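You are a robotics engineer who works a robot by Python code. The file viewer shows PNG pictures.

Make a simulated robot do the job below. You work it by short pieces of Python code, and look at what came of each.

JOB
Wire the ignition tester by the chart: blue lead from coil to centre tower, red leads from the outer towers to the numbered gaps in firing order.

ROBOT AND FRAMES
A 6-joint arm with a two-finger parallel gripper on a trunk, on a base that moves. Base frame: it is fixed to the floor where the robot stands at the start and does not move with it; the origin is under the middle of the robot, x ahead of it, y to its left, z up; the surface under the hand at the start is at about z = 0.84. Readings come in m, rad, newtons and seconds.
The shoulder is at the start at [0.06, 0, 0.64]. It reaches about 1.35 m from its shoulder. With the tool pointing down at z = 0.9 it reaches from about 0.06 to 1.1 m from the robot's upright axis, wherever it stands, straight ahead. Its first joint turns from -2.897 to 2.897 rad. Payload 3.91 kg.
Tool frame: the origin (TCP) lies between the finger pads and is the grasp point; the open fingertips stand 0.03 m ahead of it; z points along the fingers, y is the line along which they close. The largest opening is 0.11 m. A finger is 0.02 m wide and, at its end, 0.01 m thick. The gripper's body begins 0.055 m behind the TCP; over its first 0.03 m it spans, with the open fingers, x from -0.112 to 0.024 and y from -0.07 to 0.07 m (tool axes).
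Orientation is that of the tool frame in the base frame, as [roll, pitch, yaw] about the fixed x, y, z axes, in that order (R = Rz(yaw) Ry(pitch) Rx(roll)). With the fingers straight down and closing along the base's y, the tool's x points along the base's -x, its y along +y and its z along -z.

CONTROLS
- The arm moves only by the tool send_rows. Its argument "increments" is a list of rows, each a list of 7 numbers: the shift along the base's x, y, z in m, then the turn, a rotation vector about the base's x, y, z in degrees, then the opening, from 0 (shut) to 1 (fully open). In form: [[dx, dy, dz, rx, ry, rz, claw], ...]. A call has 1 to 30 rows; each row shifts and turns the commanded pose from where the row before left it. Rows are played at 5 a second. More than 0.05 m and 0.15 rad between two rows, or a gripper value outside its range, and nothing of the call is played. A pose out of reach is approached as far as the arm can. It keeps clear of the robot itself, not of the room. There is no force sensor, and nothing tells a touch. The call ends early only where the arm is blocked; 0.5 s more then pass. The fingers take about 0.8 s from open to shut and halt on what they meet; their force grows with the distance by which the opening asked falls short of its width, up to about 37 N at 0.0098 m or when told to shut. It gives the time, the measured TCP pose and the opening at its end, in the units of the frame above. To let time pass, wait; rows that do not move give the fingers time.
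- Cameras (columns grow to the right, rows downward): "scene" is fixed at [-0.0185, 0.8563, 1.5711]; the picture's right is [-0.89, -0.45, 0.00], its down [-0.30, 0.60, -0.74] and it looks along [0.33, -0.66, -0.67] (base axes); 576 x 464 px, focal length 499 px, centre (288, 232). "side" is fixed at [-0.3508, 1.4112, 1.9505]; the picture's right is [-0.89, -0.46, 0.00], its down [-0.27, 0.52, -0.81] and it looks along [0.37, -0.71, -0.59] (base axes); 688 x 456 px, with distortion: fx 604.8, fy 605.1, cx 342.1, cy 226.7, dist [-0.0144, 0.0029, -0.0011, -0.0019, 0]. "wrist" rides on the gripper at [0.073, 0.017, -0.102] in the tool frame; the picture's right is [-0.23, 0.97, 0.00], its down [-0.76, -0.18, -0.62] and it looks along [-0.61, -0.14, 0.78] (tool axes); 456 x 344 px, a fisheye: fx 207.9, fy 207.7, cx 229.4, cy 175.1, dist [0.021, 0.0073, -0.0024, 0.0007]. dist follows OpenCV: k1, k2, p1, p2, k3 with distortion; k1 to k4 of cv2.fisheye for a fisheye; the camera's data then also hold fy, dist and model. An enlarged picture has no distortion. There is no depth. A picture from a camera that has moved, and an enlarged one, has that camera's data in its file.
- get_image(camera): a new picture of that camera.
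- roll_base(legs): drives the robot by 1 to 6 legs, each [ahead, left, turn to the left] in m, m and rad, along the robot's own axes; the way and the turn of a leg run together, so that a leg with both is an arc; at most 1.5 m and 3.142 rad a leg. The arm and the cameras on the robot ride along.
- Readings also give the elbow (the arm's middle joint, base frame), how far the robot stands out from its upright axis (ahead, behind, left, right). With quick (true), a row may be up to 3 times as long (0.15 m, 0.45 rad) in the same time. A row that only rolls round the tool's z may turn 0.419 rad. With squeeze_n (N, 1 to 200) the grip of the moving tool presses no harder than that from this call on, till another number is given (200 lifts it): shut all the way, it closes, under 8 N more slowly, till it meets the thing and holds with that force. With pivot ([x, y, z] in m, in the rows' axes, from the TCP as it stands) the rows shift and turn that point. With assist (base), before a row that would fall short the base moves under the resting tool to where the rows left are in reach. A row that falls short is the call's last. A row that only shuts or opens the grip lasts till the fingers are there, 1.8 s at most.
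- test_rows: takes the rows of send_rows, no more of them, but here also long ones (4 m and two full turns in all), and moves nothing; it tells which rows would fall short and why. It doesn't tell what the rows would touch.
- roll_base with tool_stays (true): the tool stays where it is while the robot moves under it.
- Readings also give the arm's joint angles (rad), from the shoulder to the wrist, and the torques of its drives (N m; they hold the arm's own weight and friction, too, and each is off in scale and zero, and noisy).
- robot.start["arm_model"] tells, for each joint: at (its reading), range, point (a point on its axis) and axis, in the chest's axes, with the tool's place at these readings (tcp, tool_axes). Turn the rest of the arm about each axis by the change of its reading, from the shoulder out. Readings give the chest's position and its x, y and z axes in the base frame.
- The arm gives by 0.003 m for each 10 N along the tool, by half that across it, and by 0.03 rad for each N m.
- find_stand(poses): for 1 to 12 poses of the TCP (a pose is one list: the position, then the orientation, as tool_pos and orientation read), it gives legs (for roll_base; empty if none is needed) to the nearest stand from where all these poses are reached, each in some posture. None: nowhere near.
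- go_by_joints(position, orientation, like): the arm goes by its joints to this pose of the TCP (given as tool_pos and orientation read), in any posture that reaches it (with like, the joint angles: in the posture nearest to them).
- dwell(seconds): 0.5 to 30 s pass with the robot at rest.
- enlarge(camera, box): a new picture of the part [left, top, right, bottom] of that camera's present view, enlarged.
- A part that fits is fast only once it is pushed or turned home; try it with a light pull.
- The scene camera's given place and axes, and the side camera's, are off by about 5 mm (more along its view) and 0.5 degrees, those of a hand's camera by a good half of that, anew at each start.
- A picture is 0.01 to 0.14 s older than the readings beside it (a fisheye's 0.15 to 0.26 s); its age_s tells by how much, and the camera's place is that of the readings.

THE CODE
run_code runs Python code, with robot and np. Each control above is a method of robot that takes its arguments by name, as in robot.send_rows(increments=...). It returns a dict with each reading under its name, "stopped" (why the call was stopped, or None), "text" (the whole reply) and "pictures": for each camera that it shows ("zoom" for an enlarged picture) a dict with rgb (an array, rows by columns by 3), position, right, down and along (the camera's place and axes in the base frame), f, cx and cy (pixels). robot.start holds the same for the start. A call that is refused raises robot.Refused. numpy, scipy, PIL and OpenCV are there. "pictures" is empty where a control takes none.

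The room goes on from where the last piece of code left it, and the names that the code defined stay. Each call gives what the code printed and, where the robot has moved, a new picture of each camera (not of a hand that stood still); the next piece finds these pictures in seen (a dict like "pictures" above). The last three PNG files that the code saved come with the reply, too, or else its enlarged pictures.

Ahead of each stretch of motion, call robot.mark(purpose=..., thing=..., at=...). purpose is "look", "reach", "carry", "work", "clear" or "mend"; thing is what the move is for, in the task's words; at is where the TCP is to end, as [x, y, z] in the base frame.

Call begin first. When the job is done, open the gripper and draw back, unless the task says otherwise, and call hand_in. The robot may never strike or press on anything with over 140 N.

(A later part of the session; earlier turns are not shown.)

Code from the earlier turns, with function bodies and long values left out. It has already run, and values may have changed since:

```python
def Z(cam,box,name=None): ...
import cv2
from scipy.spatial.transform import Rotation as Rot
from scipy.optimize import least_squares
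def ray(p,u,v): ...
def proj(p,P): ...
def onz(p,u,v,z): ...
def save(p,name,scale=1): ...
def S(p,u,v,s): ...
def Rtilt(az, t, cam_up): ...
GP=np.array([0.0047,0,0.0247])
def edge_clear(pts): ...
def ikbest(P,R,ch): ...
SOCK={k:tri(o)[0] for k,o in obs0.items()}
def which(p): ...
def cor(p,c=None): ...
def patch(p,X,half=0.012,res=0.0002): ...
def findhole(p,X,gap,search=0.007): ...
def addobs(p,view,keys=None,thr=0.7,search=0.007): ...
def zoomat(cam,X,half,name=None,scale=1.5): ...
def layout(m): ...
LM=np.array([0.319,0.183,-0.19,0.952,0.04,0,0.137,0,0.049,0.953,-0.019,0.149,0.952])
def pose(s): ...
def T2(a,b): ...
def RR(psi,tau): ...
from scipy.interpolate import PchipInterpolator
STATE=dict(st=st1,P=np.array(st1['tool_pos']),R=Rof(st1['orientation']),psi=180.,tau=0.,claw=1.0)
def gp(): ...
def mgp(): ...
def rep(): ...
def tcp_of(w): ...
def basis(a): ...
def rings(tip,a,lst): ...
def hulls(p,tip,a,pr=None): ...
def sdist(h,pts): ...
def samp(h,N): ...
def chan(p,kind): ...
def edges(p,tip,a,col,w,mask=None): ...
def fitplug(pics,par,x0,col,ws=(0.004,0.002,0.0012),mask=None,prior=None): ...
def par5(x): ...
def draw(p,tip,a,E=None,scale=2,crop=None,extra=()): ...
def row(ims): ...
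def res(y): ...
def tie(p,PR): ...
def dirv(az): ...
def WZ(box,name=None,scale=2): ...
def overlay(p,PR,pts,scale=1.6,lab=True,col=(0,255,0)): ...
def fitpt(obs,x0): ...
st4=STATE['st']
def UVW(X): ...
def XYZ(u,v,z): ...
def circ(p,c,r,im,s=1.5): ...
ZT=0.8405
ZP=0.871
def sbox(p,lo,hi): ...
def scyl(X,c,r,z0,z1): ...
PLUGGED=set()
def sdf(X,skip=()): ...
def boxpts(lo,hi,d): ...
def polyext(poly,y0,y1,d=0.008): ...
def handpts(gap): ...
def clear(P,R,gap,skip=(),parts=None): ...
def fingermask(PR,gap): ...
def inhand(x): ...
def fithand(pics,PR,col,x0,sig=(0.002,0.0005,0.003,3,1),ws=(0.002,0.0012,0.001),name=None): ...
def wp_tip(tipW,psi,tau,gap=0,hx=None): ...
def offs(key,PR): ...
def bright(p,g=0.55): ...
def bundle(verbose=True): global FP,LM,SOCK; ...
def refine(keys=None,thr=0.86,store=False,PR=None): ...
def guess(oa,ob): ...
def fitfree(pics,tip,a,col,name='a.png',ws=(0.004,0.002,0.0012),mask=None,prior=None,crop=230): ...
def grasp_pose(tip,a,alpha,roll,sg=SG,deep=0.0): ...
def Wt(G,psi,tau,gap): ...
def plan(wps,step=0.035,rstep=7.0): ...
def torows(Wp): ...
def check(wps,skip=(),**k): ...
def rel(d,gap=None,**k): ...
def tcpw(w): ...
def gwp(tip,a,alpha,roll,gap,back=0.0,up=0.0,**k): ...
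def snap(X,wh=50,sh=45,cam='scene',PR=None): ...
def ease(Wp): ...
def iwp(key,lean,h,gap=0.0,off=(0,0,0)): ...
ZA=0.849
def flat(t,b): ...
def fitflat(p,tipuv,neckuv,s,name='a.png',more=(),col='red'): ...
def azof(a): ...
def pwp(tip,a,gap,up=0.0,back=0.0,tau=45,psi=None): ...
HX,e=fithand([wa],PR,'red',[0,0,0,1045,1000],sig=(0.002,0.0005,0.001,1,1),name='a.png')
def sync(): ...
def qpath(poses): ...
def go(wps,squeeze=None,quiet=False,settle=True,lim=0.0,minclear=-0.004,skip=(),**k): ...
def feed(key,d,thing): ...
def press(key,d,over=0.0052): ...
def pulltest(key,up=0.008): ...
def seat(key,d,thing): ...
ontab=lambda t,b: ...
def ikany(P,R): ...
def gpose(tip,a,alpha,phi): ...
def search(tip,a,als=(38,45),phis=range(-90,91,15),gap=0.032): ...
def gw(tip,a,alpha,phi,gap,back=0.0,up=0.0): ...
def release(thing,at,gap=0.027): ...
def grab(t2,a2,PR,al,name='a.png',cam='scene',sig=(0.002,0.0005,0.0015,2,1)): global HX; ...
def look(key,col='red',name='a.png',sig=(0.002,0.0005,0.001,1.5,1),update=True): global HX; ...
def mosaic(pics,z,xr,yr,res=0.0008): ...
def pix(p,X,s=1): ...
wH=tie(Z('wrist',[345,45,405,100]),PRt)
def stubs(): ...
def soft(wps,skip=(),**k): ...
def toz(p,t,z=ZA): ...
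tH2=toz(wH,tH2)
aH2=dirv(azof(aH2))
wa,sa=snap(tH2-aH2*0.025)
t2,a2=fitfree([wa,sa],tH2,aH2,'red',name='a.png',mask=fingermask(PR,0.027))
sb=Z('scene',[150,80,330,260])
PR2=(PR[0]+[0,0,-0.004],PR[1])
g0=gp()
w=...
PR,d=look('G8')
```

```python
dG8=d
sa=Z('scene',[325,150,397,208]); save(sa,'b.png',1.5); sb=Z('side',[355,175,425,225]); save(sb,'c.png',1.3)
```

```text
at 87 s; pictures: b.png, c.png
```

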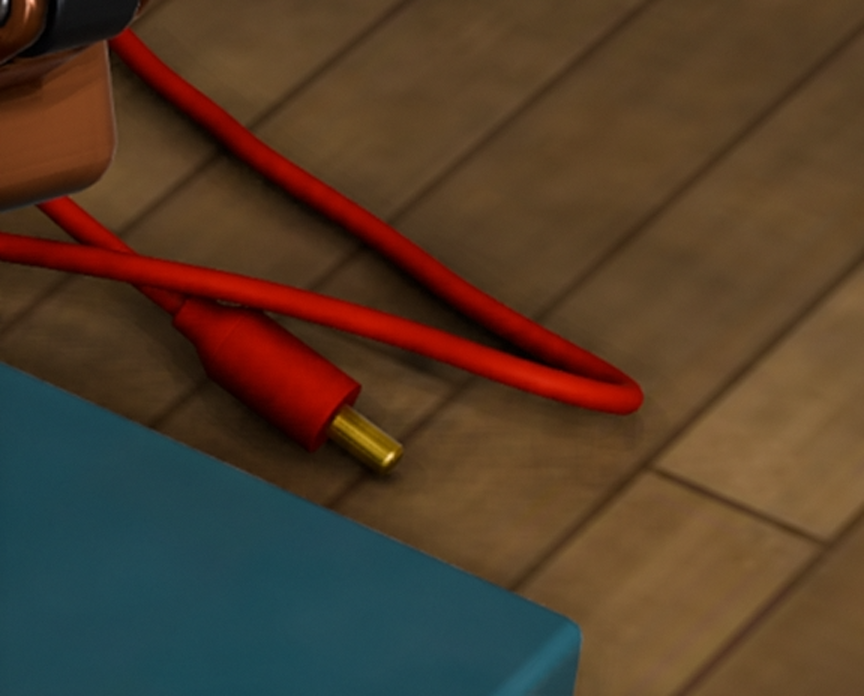

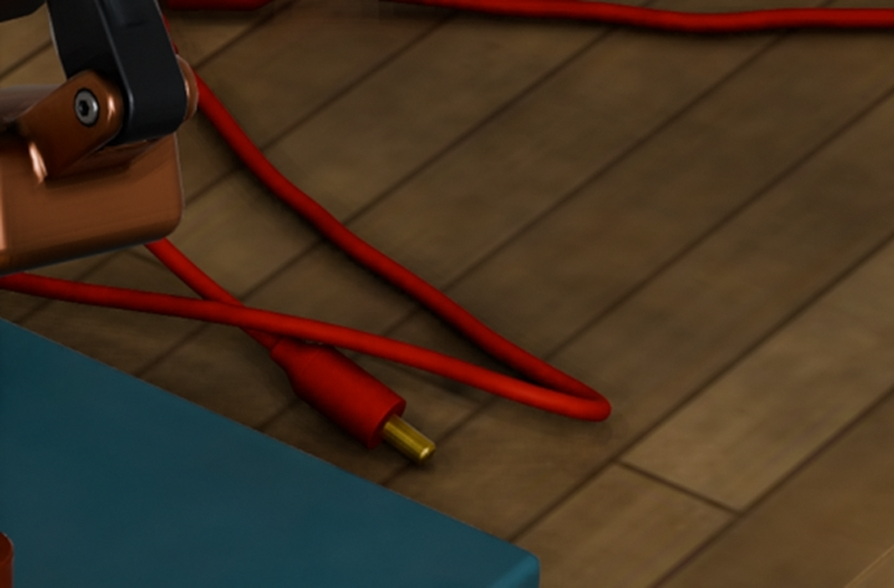

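```python
def fitstand(p,tipuv,neckuv,s,more=(),name='a.png',zs=None,sign=0):
    zs=ZT if zs is None else zs
    t0=onz(*S(cor(p),*tipuv,s),zs+0.003); o,dn=ray(cor(p),*S(p,*neckuv,s)[1:]); m=(t0-o)@dn; r=np.sqrt(max(0,0.053**2-np.linalg.norm(o+dn*m-t0)**2))
    pri=lambda t,b:np.array([(t[2]-(zs+max(0.003*np.sqrt(1-b[2]**2),0.0084*np.sqrt(1-b[2]**2)+0.0147*b[2])))/0.0007]); out=[]
    for i,sg in enumerate((-1,1) if not sign else (sign,)):
        n0=o+dn*(m+sg*r)
        if n0[2]<zs: continue
        out.append(fitfree([p]+list(more),t0,(t0-n0)/np.linalg.norm(t0-n0),'red',prior=pri,name=name if not out else 'b.png'))
    return out
o=fitstand(sa,(392,457),(183,312),1.5,[sb])
tF,aF=o[-1]; PLUGGED.add('G8'); search(tF,aF,als=(42,50,58),phis=range(-45,46,15)); PLUGGED.discard('G8')
```

```text
tip [ 0.2587 -0.0865  0.8323] uvz [-0.0017 -0.273   0.8323] az 178.7 el -23.4 e 0.15
tip [ 0.2542 -0.0694  0.846 ] uvz [-0.0093 -0.2571  0.846 ] az 164.5 el -10.8 e 0.14
42 -45 lean 21 tilt 53 camside -50 [(-0.0289, 'body', 'row'), (-0.023, 'rail', 'plate'), (-0.0148, 'wrist', 'row')] [ 0.15  0.1   1.99 -0.42  1.88 -2.55] cam uvz [ 0.155 -0.258  0.914]
42 -30 lean 13 tilt 45 camside -41 [(-0.0256, 'body', 'row'), (-0.0162, 'rail', 'row'), (-0.0075, 'finger', 'table')] [ 0.2   0.07  1.98 -0.3   1.82 -2.76] cam uvz [ 0.154 -0.268  0.916]
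42 -15 lean 0 tilt 39 camside -29 [(-0.015, 'body', 'row'), (-0.0114, 'rail', 'row'), (-0.0021, 'finger', 'table')] [ 0.26  0.05  1.97 -0.17  1.78 -2.98] cam uvz [ 0.153 -0.278  0.915]
42 0 lean -15 tilt 37 camside -15 [(-0.0032, 'body', 'row'), (-0.002, 'rail', 'row'), (0.0043, 'finger', 'table')] [ 0.33  0.05  1.96 -0.04  1.78  3.08] cam uvz [ 0.153 -0.287  0.912]
42 15 lean -31 tilt 39 camside -2 [(-0.0021, 'finger', 'table'), (0.0132, 'rail', 'row'), (0.0143, 'body', 'row')] [0.4  0.06 1.96 0.09 1.8  2.86] cam uvz [ 0.154 -0.296  0.906]
42 30 lean -44 tilt 45 camside 10 [(-0.0075, 'finger', 'table'), (0.024, 'rail', 'table'), (0.0365, 'body', 'row')] [0.46 0.08 1.96 0.22 1.85 2.65] cam uvz [ 0.154 -0.302  0.899]
42 45 lean -52 tilt 53 camside 19 [(-0.0117, 'finger', 'table'), (0.0037, 'rail', 'table'), (0.0161, 'body', 'table')] [0.51 0.12 1.97 0.33 1.92 2.44] cam uvz [ 0.156 -0.307  0.89 ]
50 -45 lean 30 tilt 49 camside -44 [(-0.0269, 'body', 'row'), (-0.0212, 'rail', 'plate'), (-0.0115, 'finger', 'table')] [ 0.11  0.05  2.03 -0.48  1.79 -2.55] cam uvz [ 0.148 -0.244  0.926]
50 -30 lean 22 tilt 39 camside -36 [(-0.0213, 'body', 'row'), (-0.0073, 'finger', 'table'), (-0.0057, 'rail', 'row')] [ 0.18  0.02  2.01 -0.35  1.72 -2.76] cam uvz [ 0.146 -0.258  0.931]
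50 -15 lean 6 tilt 32 camside -26 [(-0.0072, 'body', 'row'), (-0.0019, 'finger', 'table'), (-0.0004, 'rail', 'row')] [ 0.25 -0.    2.   -0.19  1.67 -2.98] cam uvz [ 0.144 -0.272  0.932]
50 0 lean -15 tilt 29 camside -15 [(0.003, 'body', 'row'), (0.0045, 'finger', 'table'), (0.0093, 'rail', 'row')] [ 0.34 -0.01  1.99 -0.03  1.67  3.08] cam uvz [ 0.144 -0.287  0.929]
50 15 lean -37 tilt 32 camside -5 [(-0.0019, 'finger', 'table'), (0.0238, 'rail', 'row'), (0.0241, 'body', 'row')] [0.42 0.01 1.99 0.12 1.69 2.86] cam uvz [ 0.144 -0.3    0.923]
50 30 lean -53 tilt 39 camside 5 [(-0.0073, 'finger', 'table'), (0.0311, 'rail', 'table'), (0.0474, 'body', 'row')] [0.49 0.04 1.99 0.27 1.75 2.65] cam uvz [ 0.145 -0.311  0.914]
50 45 lean -61 tilt 49 camside 13 [(-0.0115, 'finger', 'table'), (0.0093, 'rail', 'table'), (0.0234, 'body', 'table')] [0.55 0.08 2.   0.4  1.84 2.45] cam uvz [ 0.146 -0.319  0.902]
58 -45 lean 40 tilt 47 camside -38 [(-0.0192, 'body', 'row'), (-0.0166, 'rail', 'plate'), (-0.0112, 'finger', 'table')] [ 0.08  0.    2.06 -0.54  1.69 -2.54] cam uvz [ 0.138 -0.231  0.937]
58 -30 lean 32 tilt 35 camside -32 [(-0.0077, 'body', 'row'), (-0.007, 'finger', 'table'), (0.0005, 'wrist', 'pG8')] [ 0.16 -0.04  2.05 -0.39  1.61 -2.75] cam uvz [ 0.135 -0.248  0.945]
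58 -15 lean 15 tilt 25 camside -24 [(-0.0015, 'finger', 'table'), (0.0039, 'body', 'row'), (0.0119, 'rail', 'row')] [ 0.24 -0.06  2.03 -0.21  1.56 -2.97] cam uvz [ 0.133 -0.267  0.948]
58 0 lean -15 tilt 21 camside -15 [(0.0049, 'finger', 'table'), (0.0177, 'body', 'row'), (0.0235, 'rail', 'row')] [ 0.34 -0.06  2.02 -0.03  1.55  3.08] cam uvz [ 0.132 -0.286  0.946]
58 15 lean -46 tilt 25 camside -7 [(-0.0015, 'finger', 'table'), (0.0351, 'rail', 'row'), (0.0365, 'body', 'row')] [ 0.43 -0.05  2.02  0.16  1.58  2.85] cam uvz [ 0.132 -0.304  0.939]
58 30 lean -63 tilt 35 camside 1 [(-0.007, 'finger', 'table'), (0.0371, 'rail', 'table'), (0.0556, 'body', 'table')] [ 0.52 -0.01  2.02  0.32  1.65  2.63] cam uvz [ 0.132 -0.319  0.928]
58 45 lean -71 tilt 47 camside 7 [(-0.0112, 'finger', 'table'), (0.0139, 'rail', 'table'), (0.0297, 'body', 'table')] [0.58 0.03 2.03 0.47 1.75 2.44] cam uvz [ 0.134 -0.331  0.913]
at 87 s; pictures: a.png, b.png
```

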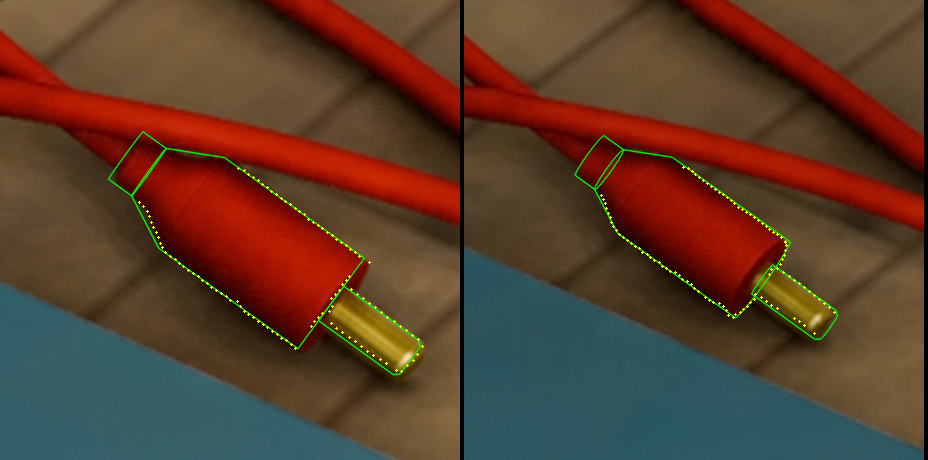

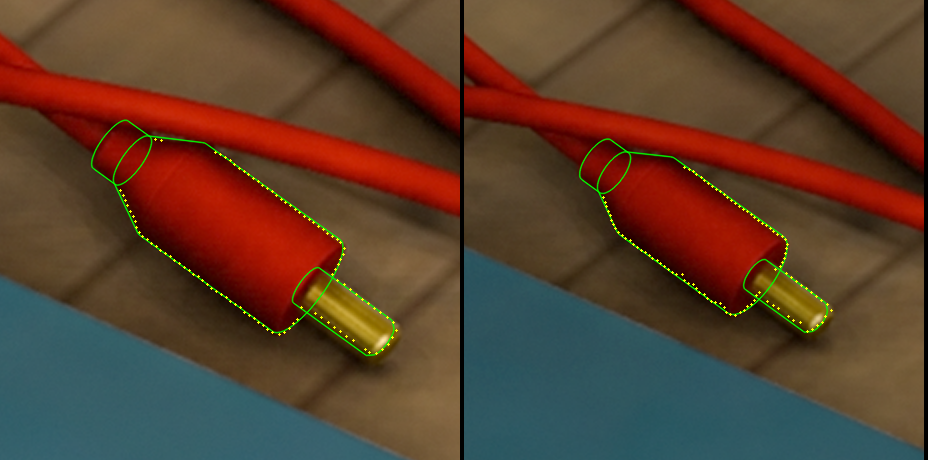

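```python
BIAS=np.array([-0.003,-0.0012,0.0008])
w=[iwp('G8',140,0.06,off=(-0.01,0,0)),iwp('G8',122,0.135,off=(-0.05,-0.01,0))]
check(w,step=0.025); soft(w)
robot.mark(purpose='mend',thing='red lead',at=tcpw(w[-1]))
go(w,step=0.025)
save(Z('scene',[280,70,430,220]),'b.png',1.5)
```

```text
rows 6 qmin [-0.09 -0.29  1.84 -0.72  0.83 -2.21] qmax [-0.01 -0.29  2.03 -0.61  1.25 -1.93] dq 0.1 ok edge 0.238 maxrow 0.023
   {}
   cables near: {}
t 88.7 gp [ 0.3656 -0.0258  1.1172] err mm [-3.1 -1.2  1.9] rot [-0.2  -0.39 -0.16] gap 0.0155 tq [-1.4, -5.25, 2.6, -27.44, -1.08, -0.18, -0.04]
at 89 s; pictures: scene, wrist, side, b.png
```

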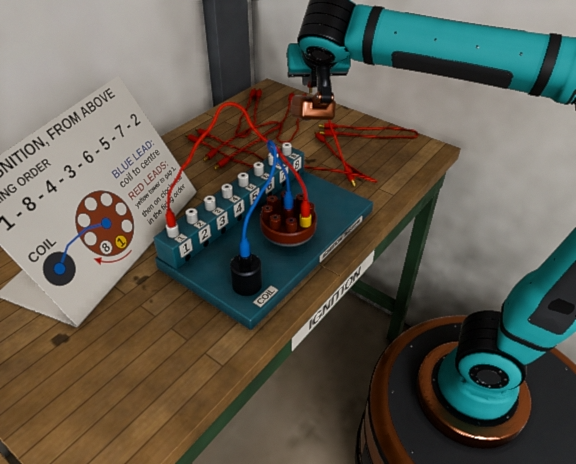

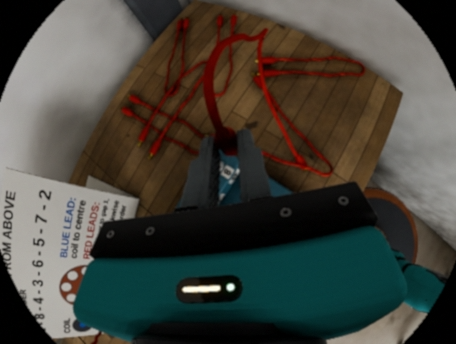

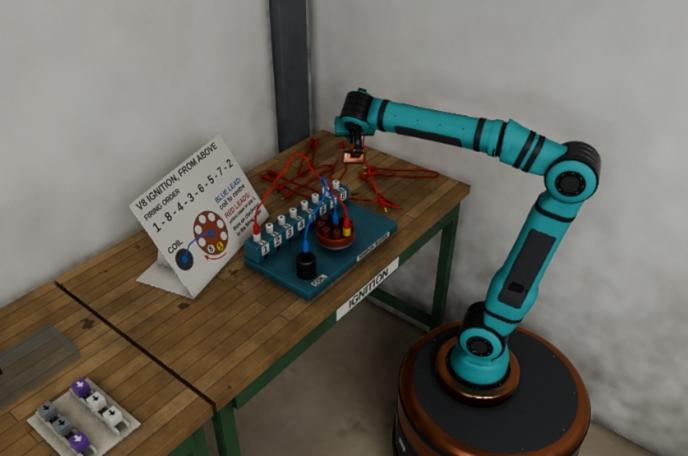

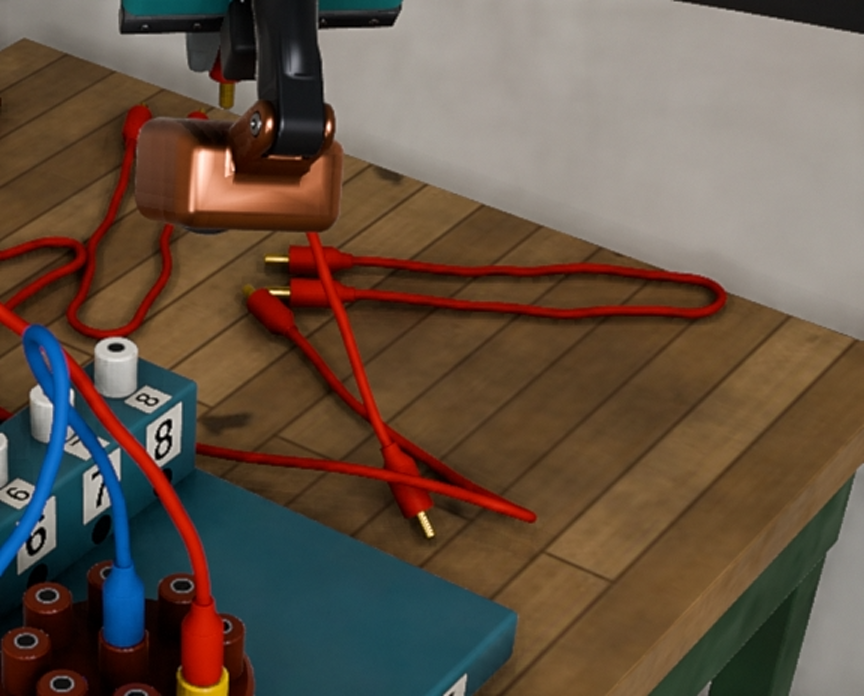

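```python
PR=pose(STATE['st']); sa=Z('scene',[320,145,392,203]); wa=tie(Z('wrist',[265,125,335,195]),PR); save(sa,'b.png',1.5); save(wa,'c.png',2)
wf=tie(Z('wrist',[195,10,345,190]),PR); save(wf,'a.png',2)
```

```text
at 89 s; pictures: b.png, c.png, a.png
```

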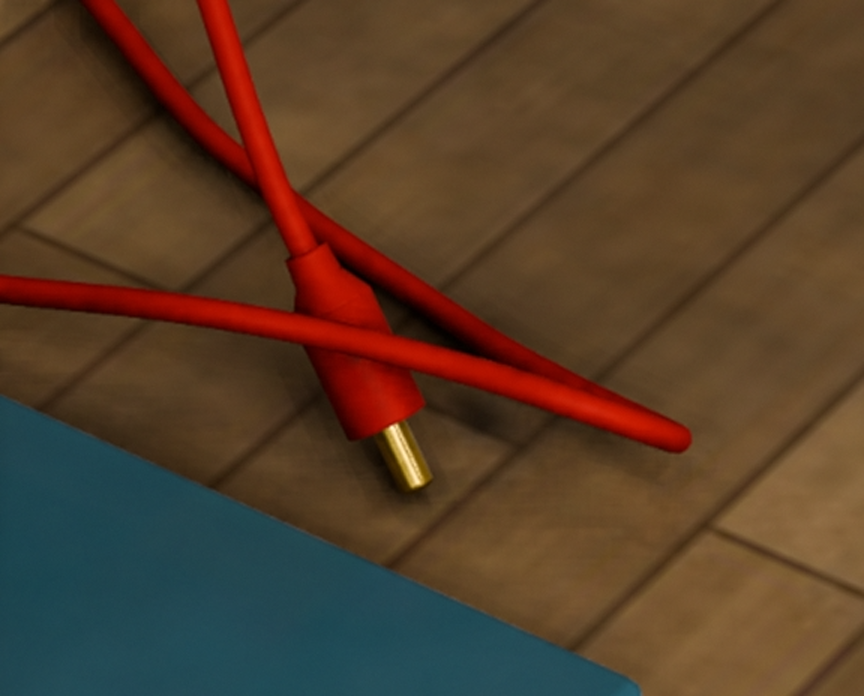

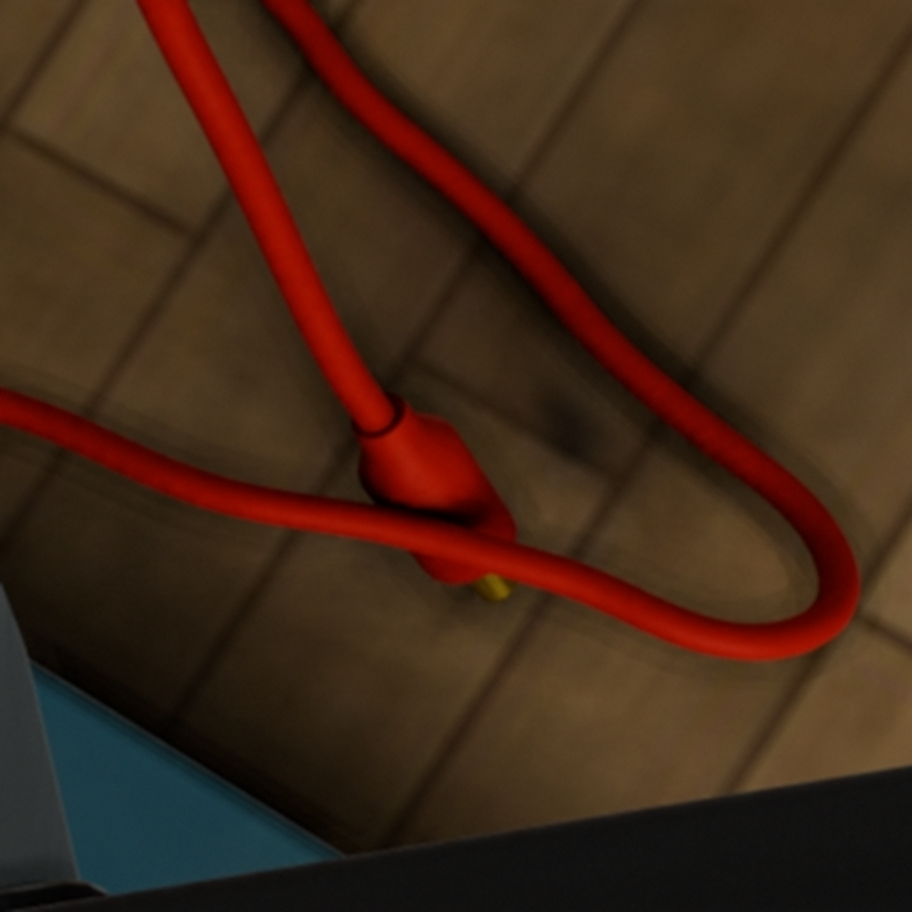

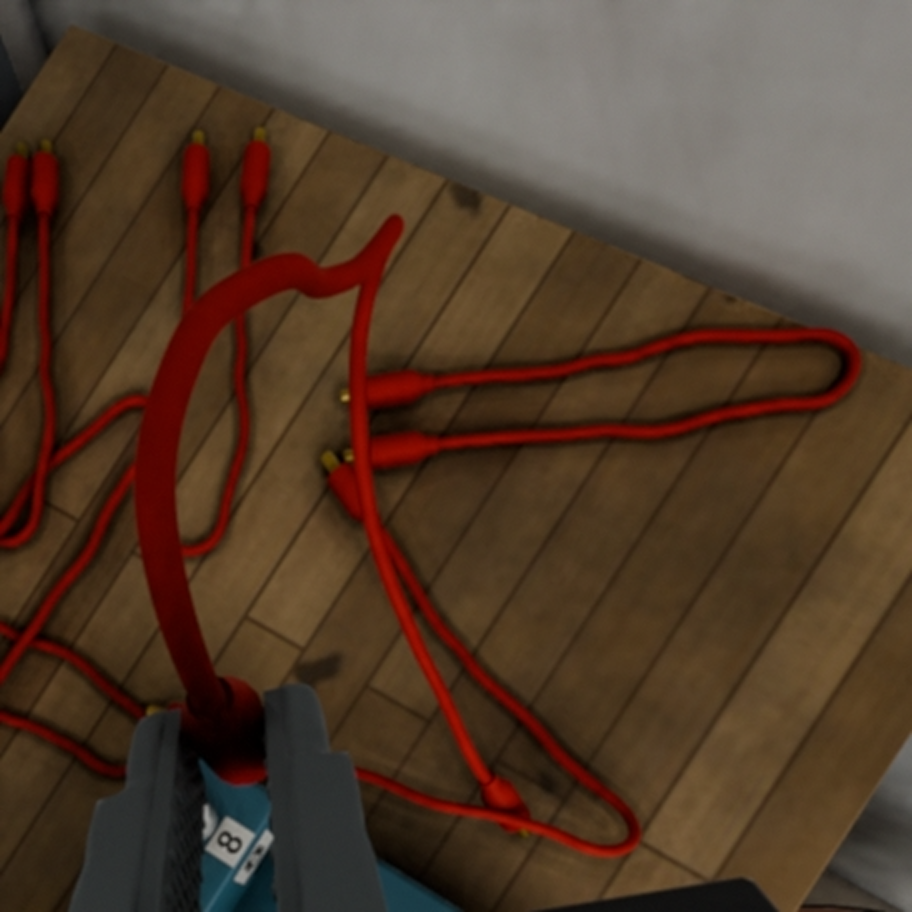

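```python
t,a=guess([S(sa,417,482,1.5),S(wa,497,590,2)],[S(sa,307,251,1.5),S(wa,381,415,2)])
tF,aF=fitfree([sa,wa],t,a,'red',name=None)
from scipy.optimize import minimize
class Rod:
    def __init__(s,L=0.46,N=20,ei=0.006,wp=0.25,gj=0.77,rad=0.02):
        # weights in units of the cable's weight per metre; ei = EI/w
        s.N=N;s.l=L/N;s.ei=ei;s.wp=wp;s.K=np.tile(np.array([1,1,gj])*ei/s.l,(N+1,1)); s.K[0]*=2; s.K[-1]*=2
        pos=np.arange(N+1)*s.l; ang=lambda x:np.clip((x-L/2)/(np.pi*rad)+0.5,0,1)*np.pi
        s.th0=np.zeros((N+1,3)); s.th0[:,1]=ang(pos+s.l/2)-ang(pos-s.l/2); s.R0=Rot.from_rotvec(s.th0).as_matrix(); s.x=np.zeros((N+1,3)); s.anchor=None
    def shape(s,x,base):
        p,R=base; E=Rot.from_rotvec(x).as_matrix(); M=E@s.R0; P=[p];F=[]
        for i in range(s.N+1):
            F.append(R); R=R@M[i]; P.append(P[-1]+R[:,2]*(s.l if i<s.N else 0.053))
        return np.array(P),np.array(F),R
    def eg(s,xf,base,pin,floor):
        x=xf.reshape(-1,3); P,F,Re=s.shape(x,base); f=np.zeros_like(P)
        w=np.zeros(len(P)); w[:-2]+=s.l/2; w[1:-1]+=s.l/2; w[-2]+=s.wp*0.55; w[-1]+=s.wp*0.45
        E=0.5*(s.K*x*x).sum()+w@P[:,2]; f[:,2]-=w; kk=300.
        if floor is not None:
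            h,n=floor(P); pen=np.clip(0.003-h,0,None); pen[-2]=max(0,0.008-h[-2]); E+=0.5*kk*pen@pen; f+=kk*pen[:,None]*n; s.Nf=kk*pen[-1]*n[-1,2]
        if pin is not None:
            X,k=pin; d=(P[-1]-X)*k; E+=0.5*kk*d@(P[-1]-X); f[-1]-=kk*d
        fs=np.cumsum(f[::-1],0)[::-1]; ms=np.cumsum(np.cross(P,f)[::-1],0)[::-1]
        tau=ms[1:]-np.cross(P[:-1],fs[1:]); tl=np.einsum('nji,nj->ni',F,tau)
        th=np.linalg.norm(x,axis=1)[:,None]+1e-9; c1=np.cross(x,tl); tl=tl-(1-np.cos(th))/th**2*c1+(th-np.sin(th))/th**3*np.cross(x,c1)
        return E*100,100*(s.K*x-tl).ravel()
    def solve(s,base,pin=None,floor=None,it=300):
        r=minimize(s.eg,s.x.ravel(),args=(base,pin,floor),jac=True,method='L-BFGS-B',options=dict(maxiter=it,maxcor=30,ftol=1e-12,gtol=1e-4)); s.x=r.x.reshape(-1,3); s.E=r.fun
        s.P,_,Re=s.shape(s.x,base); s.a=Re[:,2]; return s.P
def rodbase(P,R,hx,side):
    t,a=inhand(hx); A=R@a; d=R[:,1]*side; d=d-A*(d@A); d/=np.linalg.norm(d); return P+R@t-A*0.053,np.stack([d,np.cross(-A,d),-A],1)
def drawrod(p,P,scale,im=None,col=(0,255,0)):
    im=cv2.resize(p['rgb'],None,fx=scale,fy=scale) if im is None else im
    cv2.polylines(im,[np.round((proj(cor(p),P)+.5)*scale).astype(np.int32)],False,col,1,cv2.LINE_AA); return im
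import time
b=rodbase(*PR,HX,-1); im=None; im2=None; sfull=robot.get_image(camera='scene')['pictures']['scene']
for ei,wp,col in ((0.012,0.15,(0,255,0)),(0.006,0.15,(255,255,0)),(0.003,0.15,(0,255,255)),(0.012,0.5,(255,0,255))):
    t0=time.time(); r=Rod(ei=ei,wp=wp); r.x[:4,0]=np.sign(b[1][:,1]@dirv(302))*-0.3
    r.solve(b,pin=(tF,np.ones(3))); print(ei,wp,r.a.round(2),aF.round(2),'apex',r.P[10].round(3),round(time.time()-t0,1))
    im=drawrod(wf,r.P,2,im,col); im2=drawrod(sfull,r.P,2,im2,col)
save(im,'a.png'); save(im2,'b.png')
```

```text
len 0.0511 [0.0001 0.0001] [0.0001 0.0001]
tip [ 0.2649 -0.081   0.8416] uvz [ 0.0033 -0.2664  0.8416] az 161.3 el -49.5 e 0.09
0.012 0.15 [-0.12  0.22 -0.97] [-0.61  0.21 -0.76] apex [ 0.241 -0.16   1.105] 0.2
0.006 0.15 [-0.16  0.24 -0.96] [-0.61  0.21 -0.76] apex [ 0.247 -0.164  1.099] 0.2
0.003 0.15 [-0.28  0.26 -0.92] [-0.61  0.21 -0.76] apex [ 0.282 -0.185  1.089] 0.2
0.012 0.5 [-0.13  0.23 -0.96] [-0.61  0.21 -0.76] apex [ 0.242 -0.16   1.104] 0.1
at 89 s; pictures: a.png, b.png
```

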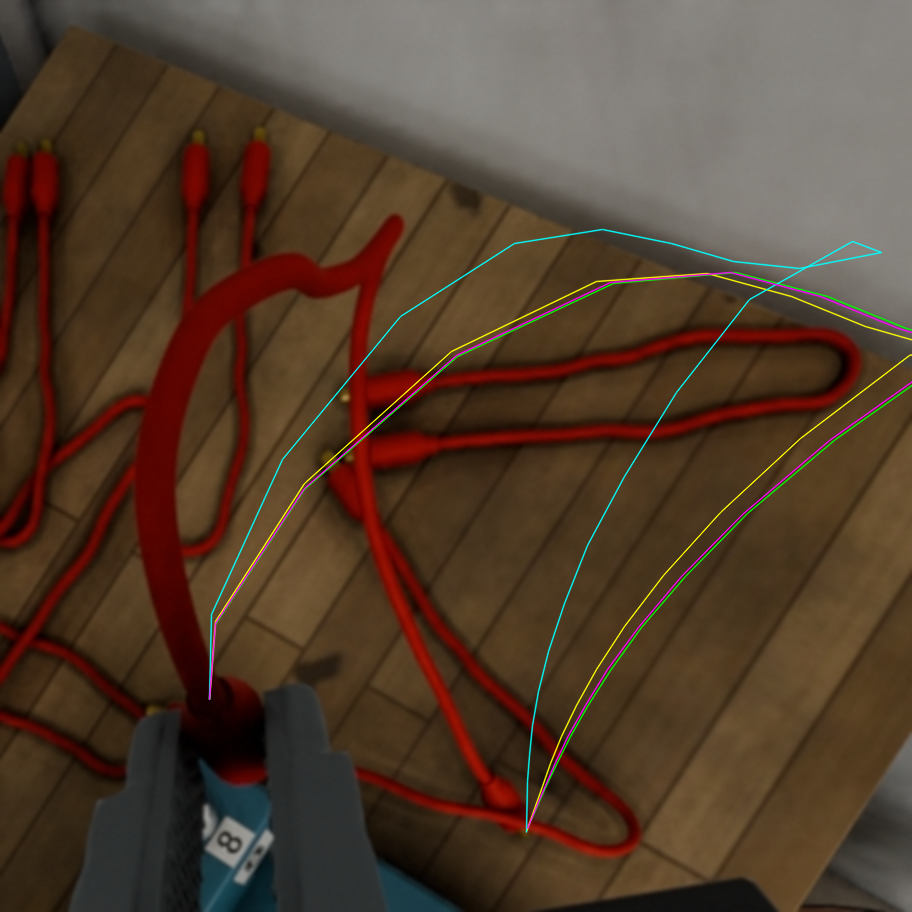

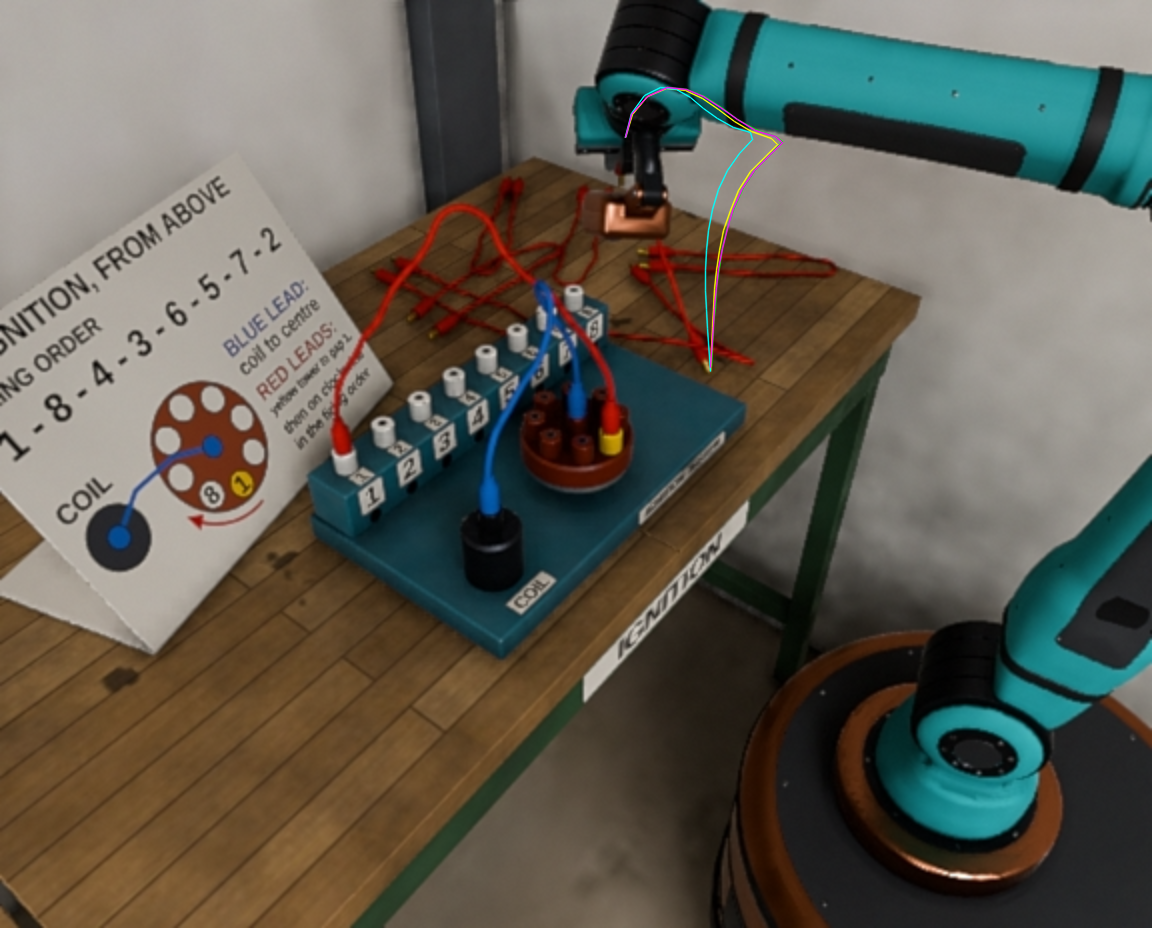

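```python
curve=np.array([(205,690),(170,580),(157,480),(168,390),(200,315),(250,280),(295,272),(320,285),(365,270),(396,222),(370,280),(358,360),(366,480),(380,560),(420,660),(470,760)])/2
HXB=np.array([-0.0004,0,0.0004,1044.6,1000])
def p2c(pts,poly):
    A,B=poly[:-1],poly[1:]; d=B-A; tt=np.clip(((pts[:,None]-A)*d).sum(2)/(d*d).sum(1),0,1); return np.linalg.norm(pts[:,None]-(A+tt[...,None]*d),axis=2).min(1)
bB=rodbase(*pose(st4),HXB,-1); RG8=RR(325,-44.5); bG8=rodbase(SOCK['G8']+[0,0,0.0405]-RG8@GP,RG8,HX,-1)
tF4,aF4=o[-1]
def trial(ei,wp,gj,show=False):
    r=Rod(ei=ei,wp=wp,gj=gj); r.x[:4,0]=np.sign(b[1][:,1]@dirv(302))*-0.35; r.x[:4,1]=0.1
    r.solve(b,pin=(tF,np.ones(3))); e1=p2c(curve,proj(cor(wf),r.P)).mean(); e2=np.degrees(np.arccos(r.a@aF))
    r4=Rod(ei=ei,wp=wp,gj=gj); r4.x=r.x.copy(); r4.solve(bG8,pin=(tF4,np.ones(3))); e4=np.degrees(np.arccos(r4.a@aF4))
    rb=Rod(L=0.35,N=16,ei=ei,wp=wp,gj=gj); rb.x[:4,0]=np.sign(bB[1][:,1]@dirv(290))*-0.1; rb.solve(bB)
    ring=rb.P[-1]-rb.a*0.041
    if show: return r,r4,rb
    print(ei,wp,gj,'curve %.0f ax %.0f ax4 %.0f'%(e1,e2,e4),'blue ring',(ring-[0.377,0.163,0.929]).round(3),'apex',(rb.P[8]-[0.425,0.12,1.10]).round(3))
for ei in (0.001,0.0015,0.0022,0.003,0.005):
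    for wp in (0.05,0.15):
        for gj in (0.77,2): trial(ei,wp,gj)
```

```text
0.001 0.05 0.77 curve 142 ax 31 ax4 54 blue ring [-0.024  0.036 -0.06 ] apex [ 0.017  0.118 -0.076]
0.001 0.05 2 curve 149 ax 38 ax4 48 blue ring [-0.023  0.034 -0.06 ] apex [ 0.019  0.113 -0.076]
0.001 0.15 0.77 curve 142 ax 33 ax4 55 blue ring [-0.007  0.044 -0.106] apex [ 0.01   0.117 -0.11 ]
0.001 0.15 2 curve 149 ax 40 ax4 49 blue ring [-0.006  0.041 -0.106] apex [ 0.012  0.112 -0.11 ]
0.0015 0.05 0.77 curve 18 ax 4 ax4 10 blue ring [-0.026  0.034  0.003] apex [ 0.011  0.112 -0.01 ]
0.0015 0.05 2 curve 148 ax 34 ax4 54 blue ring [-0.025  0.033  0.003] apex [ 0.012  0.11  -0.01 ]
0.0015 0.15 0.77 curve 26 ax 6 ax4 11 blue ring [-0.005  0.044 -0.048] apex [ 0.018  0.117 -0.053]
0.0015 0.15 2 curve 148 ax 35 ax4 53 blue ring [-0.004  0.041 -0.048] apex [ 0.02   0.113 -0.053]
0.0022 0.05 0.77 curve 28 ax 14 ax4 18 blue ring [-0.035  0.03   0.052] apex [-0.024  0.097  0.05 ]
0.0022 0.05 2 curve 146 ax 30 ax4 65 blue ring [-0.035  0.03   0.052] apex [-0.024  0.096  0.05 ]
0.0022 0.15 0.77 curve 26 ax 13 ax4 15 blue ring [-0.012  0.04   0.015] apex [0.002 0.108 0.014]
0.0022 0.15 2 curve 145 ax 29 ax4 63 blue ring [-0.012  0.039  0.015] apex [0.003 0.106 0.014]
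0.003 0.05 0.77 curve 44 ax 23 ax4 37 blue ring [-0.042  0.027  0.069] apex [-0.053  0.085  0.073]
0.003 0.05 2 curve 139 ax 24 ax4 73 blue ring [-0.042  0.027  0.069] apex [-0.053  0.085  0.073]
0.003 0.15 0.77 curve 42 ax 22 ax4 33 blue ring [-0.026  0.034  0.053] apex [-0.031  0.094  0.057]
0.003 0.15 2 curve 139 ax 24 ax4 73 blue ring [-0.026  0.033  0.053] apex [-0.031  0.093  0.057]
0.005 0.05 0.77 curve 56 ax 28 ax4 77 blue ring [-0.044  0.026  0.078] apex [-0.075  0.076  0.084]
0.005 0.05 2 curve 25 ax 9 ax4 73 blue ring [-0.043  0.026  0.078] apex [-0.075  0.076  0.084]
0.005 0.15 0.77 curve 55 ax 28 ax4 77 blue ring [-0.039  0.028  0.074] apex [-0.067  0.08   0.081]
0.005 0.15 2 curve 22 ax 8 ax4 73 blue ring [-0.039  0.028  0.074] apex [-0.067  0.079  0.081]
at 89 s; pictures: none, as the robot has not moved
```

```python
def _box(p,lo,hi):
    c=np.clip(p,lo,hi); d=p-c; n=np.linalg.norm(d,axis=1); ins=n<1e-9; N=d/np.maximum(n,1e-9)[:,None]
    if ins.any():
        q=np.concatenate([p[ins]-np.array(lo),np.array(hi)-p[ins]],1); j=q.argmin(1); n[ins]=-q.min(1); N[ins]=np.vstack([-np.eye(3),np.eye(3)])[j]
    return n,N
def _cyl(p,c,r,z1):
    d=p[:,:2]-c; rr=np.linalg.norm(d,axis=1)+1e-9; q=np.stack([rr,0*rr,p[:,2]],1); n,N=_box(q,[-1,-1,0],[r,1,z1]); return n,np.stack([N[:,0]*d[:,0]/rr,N[:,0]*d[:,1]/rr,N[:,2]],1)
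def floor(P):
    U=UVW(P); L=[_box(U,[-0.13,-0.7,0],[0.6,1.5,ZT]),_box(U,[-0.081,-0.21,0],[0.17,0.21,ZP]),_box(U,[0.104,-0.2,0],[0.162,0.2,0.935]),_cyl(U,np.zeros(2),0.056,0.95),_cyl(U,np.array([-0.02,0.15]),0.028,0.93)]
    D=np.array([l[0] for l in L]); j=D.argmin(0); N=np.array([l[1] for l in L])[j,np.arange(len(P))]; c,s=np.cos(LM[2]),np.sin(LM[2])
    return D.min(0),np.stack([N[:,0]*c-N[:,1]*s,N[:,0]*s+N[:,1]*c,N[:,2]],1)
RP=dict(ei=0.0018,wp=0.1,gj=0.77)
def step_rod(r,base,mu=0.8):
    for it in range(4):
        r.solve(base,pin=None if r.anchor is None else (r.anchor,np.array([1,1,0.])),floor=floor,it=120); tip=r.P[-1]
        if r.anchor is None:
            if r.Nf>1e-4: r.anchor=tip.copy()
            break
        dv=(tip-r.anchor)*[1,1,0]; F=300*np.linalg.norm(dv)
        if F<=mu*r.Nf*1.05: break
        if r.Nf<1e-4: r.anchor=None; continue
        r.anchor=r.anchor+dv/np.linalg.norm(dv)*min(0.012,0.002+(F-mu*r.Nf)/3.0)
def desc(r):
    return 'tip uvz %s az %.0f el %.0f apex uvz %s %s'%(UVW(r.P[-1])[0].round(3),azof(r.a),np.degrees(np.arcsin(r.a[2])),UVW(r.P[r.N//2])[0].round(3),'air' if r.anchor is None else '')
import copy
def simpath(r0,wps,side,every=99,step=0.015,hx=None):
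    r=copy.deepcopy(r0); Wp=plan(wps,step=step,rstep=5); rows,poses=torows(Wp); r.hist=[]
    for i,(P,R) in enumerate(poses):
        step_rod(r,rodbase(P+BIAS,R,HX if hx is None else hx,side)); r.hist.append(r.P.copy())
        if i%every==every-1: print('   ',i,desc(r))
    print(' end',desc(r)); return r
rH=Rod(**RP); rH.x[:4,0]=np.sign(b[1][:,1]@dirv(302))*-0.35; rH.x[:4,1]=0.1; rH.solve(b,pin=(tF,np.ones(3))); rH.anchor=tF.copy(); step_rod(rH,b); print(desc(rH))
t0=time.time()
r1=simpath(rH,[iwp('G8',122,0.21,off=(-0.05,-0.01,0))],-1,every=2); print(time.time()-t0)
r1=simpath(rH,[iwp('G8',125,-0.014)],-1,every=3)
```

```text
tip uvz [ 0.173 -0.164  0.843] az -109 el -76 apex uvz [ 0.224 -0.065  1.094] 
    1 tip uvz [ 0.173 -0.162  0.865] az -121 el -79 apex uvz [ 0.239 -0.084  1.119] air
    3 tip uvz [ 0.165 -0.161  0.895] az -129 el -78 apex uvz [ 0.237 -0.082  1.148] air
 end tip uvz [ 0.165 -0.161  0.91 ] az -129 el -78 apex uvz [ 0.237 -0.082  1.163] air
0.3451812267303467
    2 tip uvz [ 0.173 -0.164  0.843] az -106 el -67 apex uvz [ 0.21  -0.029  1.081] 
    5 tip uvz [ 0.173 -0.164  0.843] az -95 el -56 apex uvz [0.168 0.004 1.064] 
    8 tip uvz [ 0.173 -0.164  0.843] az -96 el -48 apex uvz [0.153 0.015 1.054] 
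 end tip uvz [ 0.173 -0.164  0.843] az -96 el -43 apex uvz [0.144 0.018 1.049]
at 89 s; pictures: none, as the robot has not moved
```

```python
BIAS=np.array([-0.0025,-0.002,0.001])
w=[iwp(XYZ(-0.07,-0.16,0.951),132,0.10),iwp(XYZ(-0.135,-0.04,0.951),140,0.05),iwp(XYZ(-0.095,0.045,0.951),140,0.02),iwp('T2',140,0.012,off=dirv(140)*0.015),iwp('T2',140,0.007)]
check(w,step=0.028); soft(w)
rH2=Rod(**RP); rH2.x[:4,0]=np.sign(b[1][:,1]@dirv(302))*-0.35; rH2.x[:4,1]=0.1; rH2.solve(b,pin=(tF,np.ones(3))); rH2.anchor=tF.copy(); print(desc(rH2))
r1=simpath(rH2,w,-1,every=5)
```

```text
rows 18 qmin [-0.88 -0.61  1.89 -0.8   1.25 -1.96] qmax [-0.1  -0.34  2.17 -0.71  1.51 -1.47] dq 0.1 ok edge 0.238 maxrow 0.028
   {'finger': (0.0072, 'pT1', 17)}
   cables near: {'T1': (0.013, 'finger', 14)}
tip uvz [ 0.004 -0.266  0.842] az 159 el -55 apex uvz [ 0.135 -0.354  1.061] 
    4 tip uvz [ 0.072 -0.213  0.843] az -132 el -64 apex uvz [ 0.173 -0.1    1.075] 
    9 tip uvz [ 0.002 -0.213  0.843] az -126 el -57 apex uvz [ 0.099 -0.074  1.062] air
    14 tip uvz [-0.021 -0.213  0.843] az -112 el -48 apex uvz [ 0.061 -0.043  1.043] 
    19 tip uvz [-0.066 -0.213  0.844] az -120 el -42 apex uvz [ 0.051 -0.046  1.024] air
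    24 tip uvz [-0.147  0.057  0.75 ] az -132 el -71 apex uvz [-0.096  0.178  0.992] air
    29 tip uvz [-0.144  0.103  0.727] az -123 el -73 apex uvz [-0.133  0.221  0.975] air
 end tip uvz [-0.144  0.079  0.726] az -127 el -76 apex uvz [-0.153  0.173  0.982] air
at 89 s; pictures: none, as the robot has not moved
```

```python
def arch(k1,d1,k2,d2,L=0.46,N=20,push=(0,0,0)):
    """both plugs seated; d1,d2: azimuths of the U-directions"""
    r=Rod(L=L,N=N,**RP); A=np.array([0,0,-1.]); d=dirv(d1); base=(SOCK[k1]+[0,0,0.038],np.stack([d,np.cross(-A,d),-A],1)); return r
def poly3(pts,n=30):
    pts=np.array(pts); s=np.r_[0,np.cumsum(np.linalg.norm(np.diff(pts,axis=0),axis=1))]; return PchipInterpolator(s,pts)(np.linspace(0,s[-1],n))
# depth of the existing arches along the scene rays, from their known lengths
def lift(p,uvs,s,A,B,L,bias=0.0):
    rays=[ray(cor(p),*S(p,u,v,s)[1:]) for u,v in uvs]; n=len(rays); tt=np.linspace(0,1,n+2)[1:-1]
    d0=np.array([((A+(B-A)*f+[0,0,0.12*np.sin(np.pi*f)])-o)@d+bias*np.sin(np.pi*f) for f,(o,d) in zip(tt,rays)])
    def pts(x): return np.vstack([A-[0,0,0.02],A,[o+d*m for m,(o,d) in zip(x,rays)],B,B-[0,0,0.02]])
    def res(x):
        P=pts(x); e=np.diff(P,axis=0); l=np.linalg.norm(e,axis=1); t=e/l[:,None]
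        return np.r_[(np.diff(t,axis=0)/np.sqrt((l[1:]+l[:-1])/2)[:,None]).ravel(),(l[1:-1].sum()-L)*300]
    return pts(least_squares(res,d0).x)[1:-1]
sb_=Z('scene',[150,80,330,260]); nk=lambda k:SOCK[k]+[0,0,0.038]
cA=lift(sb_,[(170,470),(215,380),(270,290),(330,205),(370,125),(420,98),(470,122),(510,190),(570,245),(650,330),(705,405)],1.6,nk('G1'),nk('T1'),0.46)
cB_=lift(sb_,[(487,585),(525,500),(580,425),(603,340),(600,275),(583,256),(582,280),(620,335),(652,400)],1.6,nk('coil'),nk('C'),0.35)
print(UVW(cA).round(3)); print(UVW(cB_).round(3))
CABLES={'arch1':poly3(cA,45),'blue':poly3(cB_,35)}
_floor0=floor
def floor(P):
    D,N=_floor0(P); X=np.vstack(list(CABLES.values())); d=P[:,None]-X[None]; n=np.linalg.norm(d,axis=2); j=n.argmin(1); i=np.arange(len(P)); dd=n[i,j]-0.012; m=dd<D
    D=np.where(m,dd,D); N=np.where(m[:,None],d[i,j]/n[i,j][:,None],N); return D,N
r1=simpath(rH2,w,-1,every=5,step=0.01)
```

```text
[[ 0.14   0.175  0.986]
 [ 0.141  0.166  1.015]
 [ 0.136  0.138  1.049]
 [ 0.13   0.106  1.08 ]
 [ 0.122  0.074  1.11 ]
 [ 0.113  0.054  1.142]
 [ 0.094  0.043  1.156]
 [ 0.07   0.039  1.151]
 [ 0.047  0.043  1.13 ]
 [ 0.022  0.035  1.11 ]
 [-0.008  0.02   1.073]
 [-0.029  0.007  1.036]
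 [-0.041  0.     0.989]]
[[-0.02   0.15   0.989]
 [-0.024  0.145  1.024]
 [-0.033  0.13   1.062]
 [-0.042  0.107  1.09 ]
 [-0.034  0.083  1.112]
 [-0.013  0.059  1.121]
 [ 0.01   0.041  1.112]
 [ 0.023  0.027  1.089]
 [ 0.017  0.009  1.054]
 [ 0.005  0.001  1.019]
 [ 0.     0.     0.989]]
    4 tip uvz [ 0.099 -0.219  0.845] az -152 el -70 apex uvz [ 0.22  -0.152  1.083] air
    9 tip uvz [ 0.046 -0.213  0.843] az -130 el -62 apex uvz [ 0.145 -0.092  1.071] 
    14 tip uvz [ 0.045 -0.213  0.843] az -102 el -60 apex uvz [ 0.097 -0.065  1.07 ] 
    19 tip uvz [-0.029 -0.213  0.843] az -121 el -51 apex uvz [ 0.069 -0.055  1.048] 
    24 tip uvz [-0.099 -0.11   0.843] az -147 el -53 apex uvz [0.04  0.006 1.054] 
    29 tip uvz [-0.099 -0.11   0.843] az -143 el -50 apex uvz [0.047 0.007 1.047] 
    34 tip uvz [-0.099 -0.11   0.843] az -141 el -49 apex uvz [ 0.055 -0.001  1.042] 
    39 tip uvz [-0.095 -0.093  0.843] az -146 el -54 apex uvz [ 0.069 -0.003  1.038] 
    44 tip uvz [-0.12  -0.037  0.843] az 166 el -50 apex uvz [ 0.068 -0.079  1.034] 
    49 tip uvz [-0.086 -0.08   0.843] az 178 el -50 apex uvz [ 0.064 -0.118  1.059] 
 end tip uvz [-0.086 -0.08   0.843] az 178 el -50 apex uvz [ 0.064 -0.118  1.059]
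at 89 s; pictures: 343_zoom.png
```

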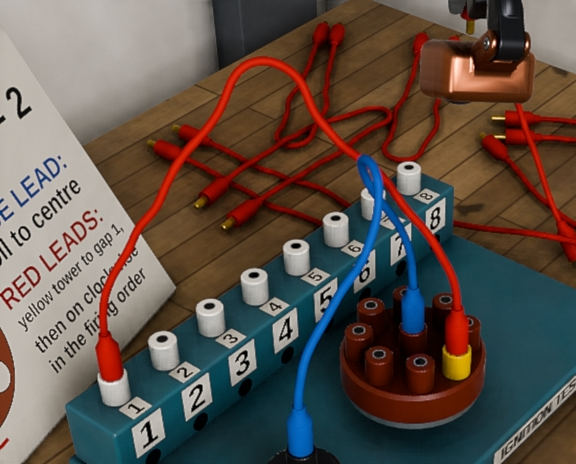

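```python
for lean in (255,280):
  for voff in (0,-0.06):
    w=[Wt(XYZ(0.11,-0.22,1.165),255,-27,0),Wt(XYZ(0.13,-0.24,1.17),180,-18,0),Wt(XYZ(0.14,-0.22+voff,1.16),115,-35,0),iwp('G8',lean,0.14,off=dirv(79)*voff),iwp('G8',lean,0.04),iwp('G8',lean,-0.014)]
    if voff==0: check(w,skip=['G8']); soft(w)
    print(lean,voff); r1=simpath(rH2,w,-1,every=12)
```

```text
rows 38 qmin [-0.07 -0.25  1.22 -0.69  1.34 -1.87] qmax [0.46 0.15 1.87 0.77 2.2  1.41] dq 0.13 LIMIT! edge 0.179 maxrow 0.035
   {'finger': (0.025, 'row', 37)}
   cables near: {}
255 0
    11 tip uvz [ 0.136 -0.296  0.861] az 60 el -74 apex uvz [ 0.087 -0.412  1.104] air
    23 tip uvz [ 0.075 -0.3    0.853] az -7 el -74 apex uvz [-0.053 -0.298  1.095] air
    35 tip uvz [ 0.066 -0.227  0.868] az -46 el -74 apex uvz [-0.032 -0.149  1.112] air
    47 tip uvz [ 0.085 -0.213  0.843] az -35 el -71 apex uvz [-0.041 -0.19   1.087] 
 end tip uvz [ 0.085 -0.213  0.843] az -93 el -42 apex uvz [ 0.054 -0.002  1.021] 
255 -0.06
    11 tip uvz [ 0.136 -0.296  0.861] az 60 el -74 apex uvz [ 0.085 -0.411  1.104] air
    23 tip uvz [ 0.074 -0.297  0.853] az -8 el -74 apex uvz [-0.053 -0.293  1.095] air
    35 tip uvz [ 0.067 -0.275  0.868] az -47 el -74 apex uvz [-0.03  -0.195  1.112] air
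    47 tip uvz [ 0.087 -0.225  0.843] az -15 el -72 apex uvz [-0.042 -0.216  1.087] 
 end tip uvz [ 0.182 -0.24   0.843] az -37 el -24 apex uvz [-0.042 -0.137  0.972] 
rows 35 qmin [-0.07 -0.25  1.23 -0.69  1.34 -1.87] qmax [0.42 0.14 1.79 0.69 2.18 1.12] dq 0.12 LIMIT! edge 0.182 maxrow 0.035
   {'finger': (0.025, 'row', 34)}
   cables near: {}
280 0
    11 tip uvz [ 0.136 -0.296  0.861] az 60 el -74 apex uvz [ 0.087 -0.412  1.104] air
    23 tip uvz [ 0.075 -0.3    0.853] az -8 el -74 apex uvz [-0.053 -0.298  1.095] air
    35 tip uvz [ 0.064 -0.226  0.865] az -49 el -74 apex uvz [-0.029 -0.142  1.109] air
    47 tip uvz [ 0.093 -0.213  0.843] az -32 el -63 apex uvz [-0.053 -0.173  1.076] 
 end tip uvz [ 0.093 -0.213  0.843] az -81 el -42 apex uvz [ 0.026 -0.019  1.029] 
280 -0.06
    11 tip uvz [ 0.136 -0.296  0.861] az 60 el -74 apex uvz [ 0.085 -0.411  1.104] air
    23 tip uvz [ 0.074 -0.297  0.853] az -8 el -74 apex uvz [-0.053 -0.293  1.095] air
    35 tip uvz [ 0.066 -0.272  0.866] az -50 el -74 apex uvz [-0.026 -0.186  1.109] air
    47 tip uvz [ 0.09  -0.249  0.843] az -42 el -63 apex uvz [-0.051 -0.194  1.075] 
 end tip uvz [ 0.094 -0.257  0.843] az -72 el -33 apex uvz [-0.012 -0.056  1.004]
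at 89 s; pictures: none, as the robot has not moved
```

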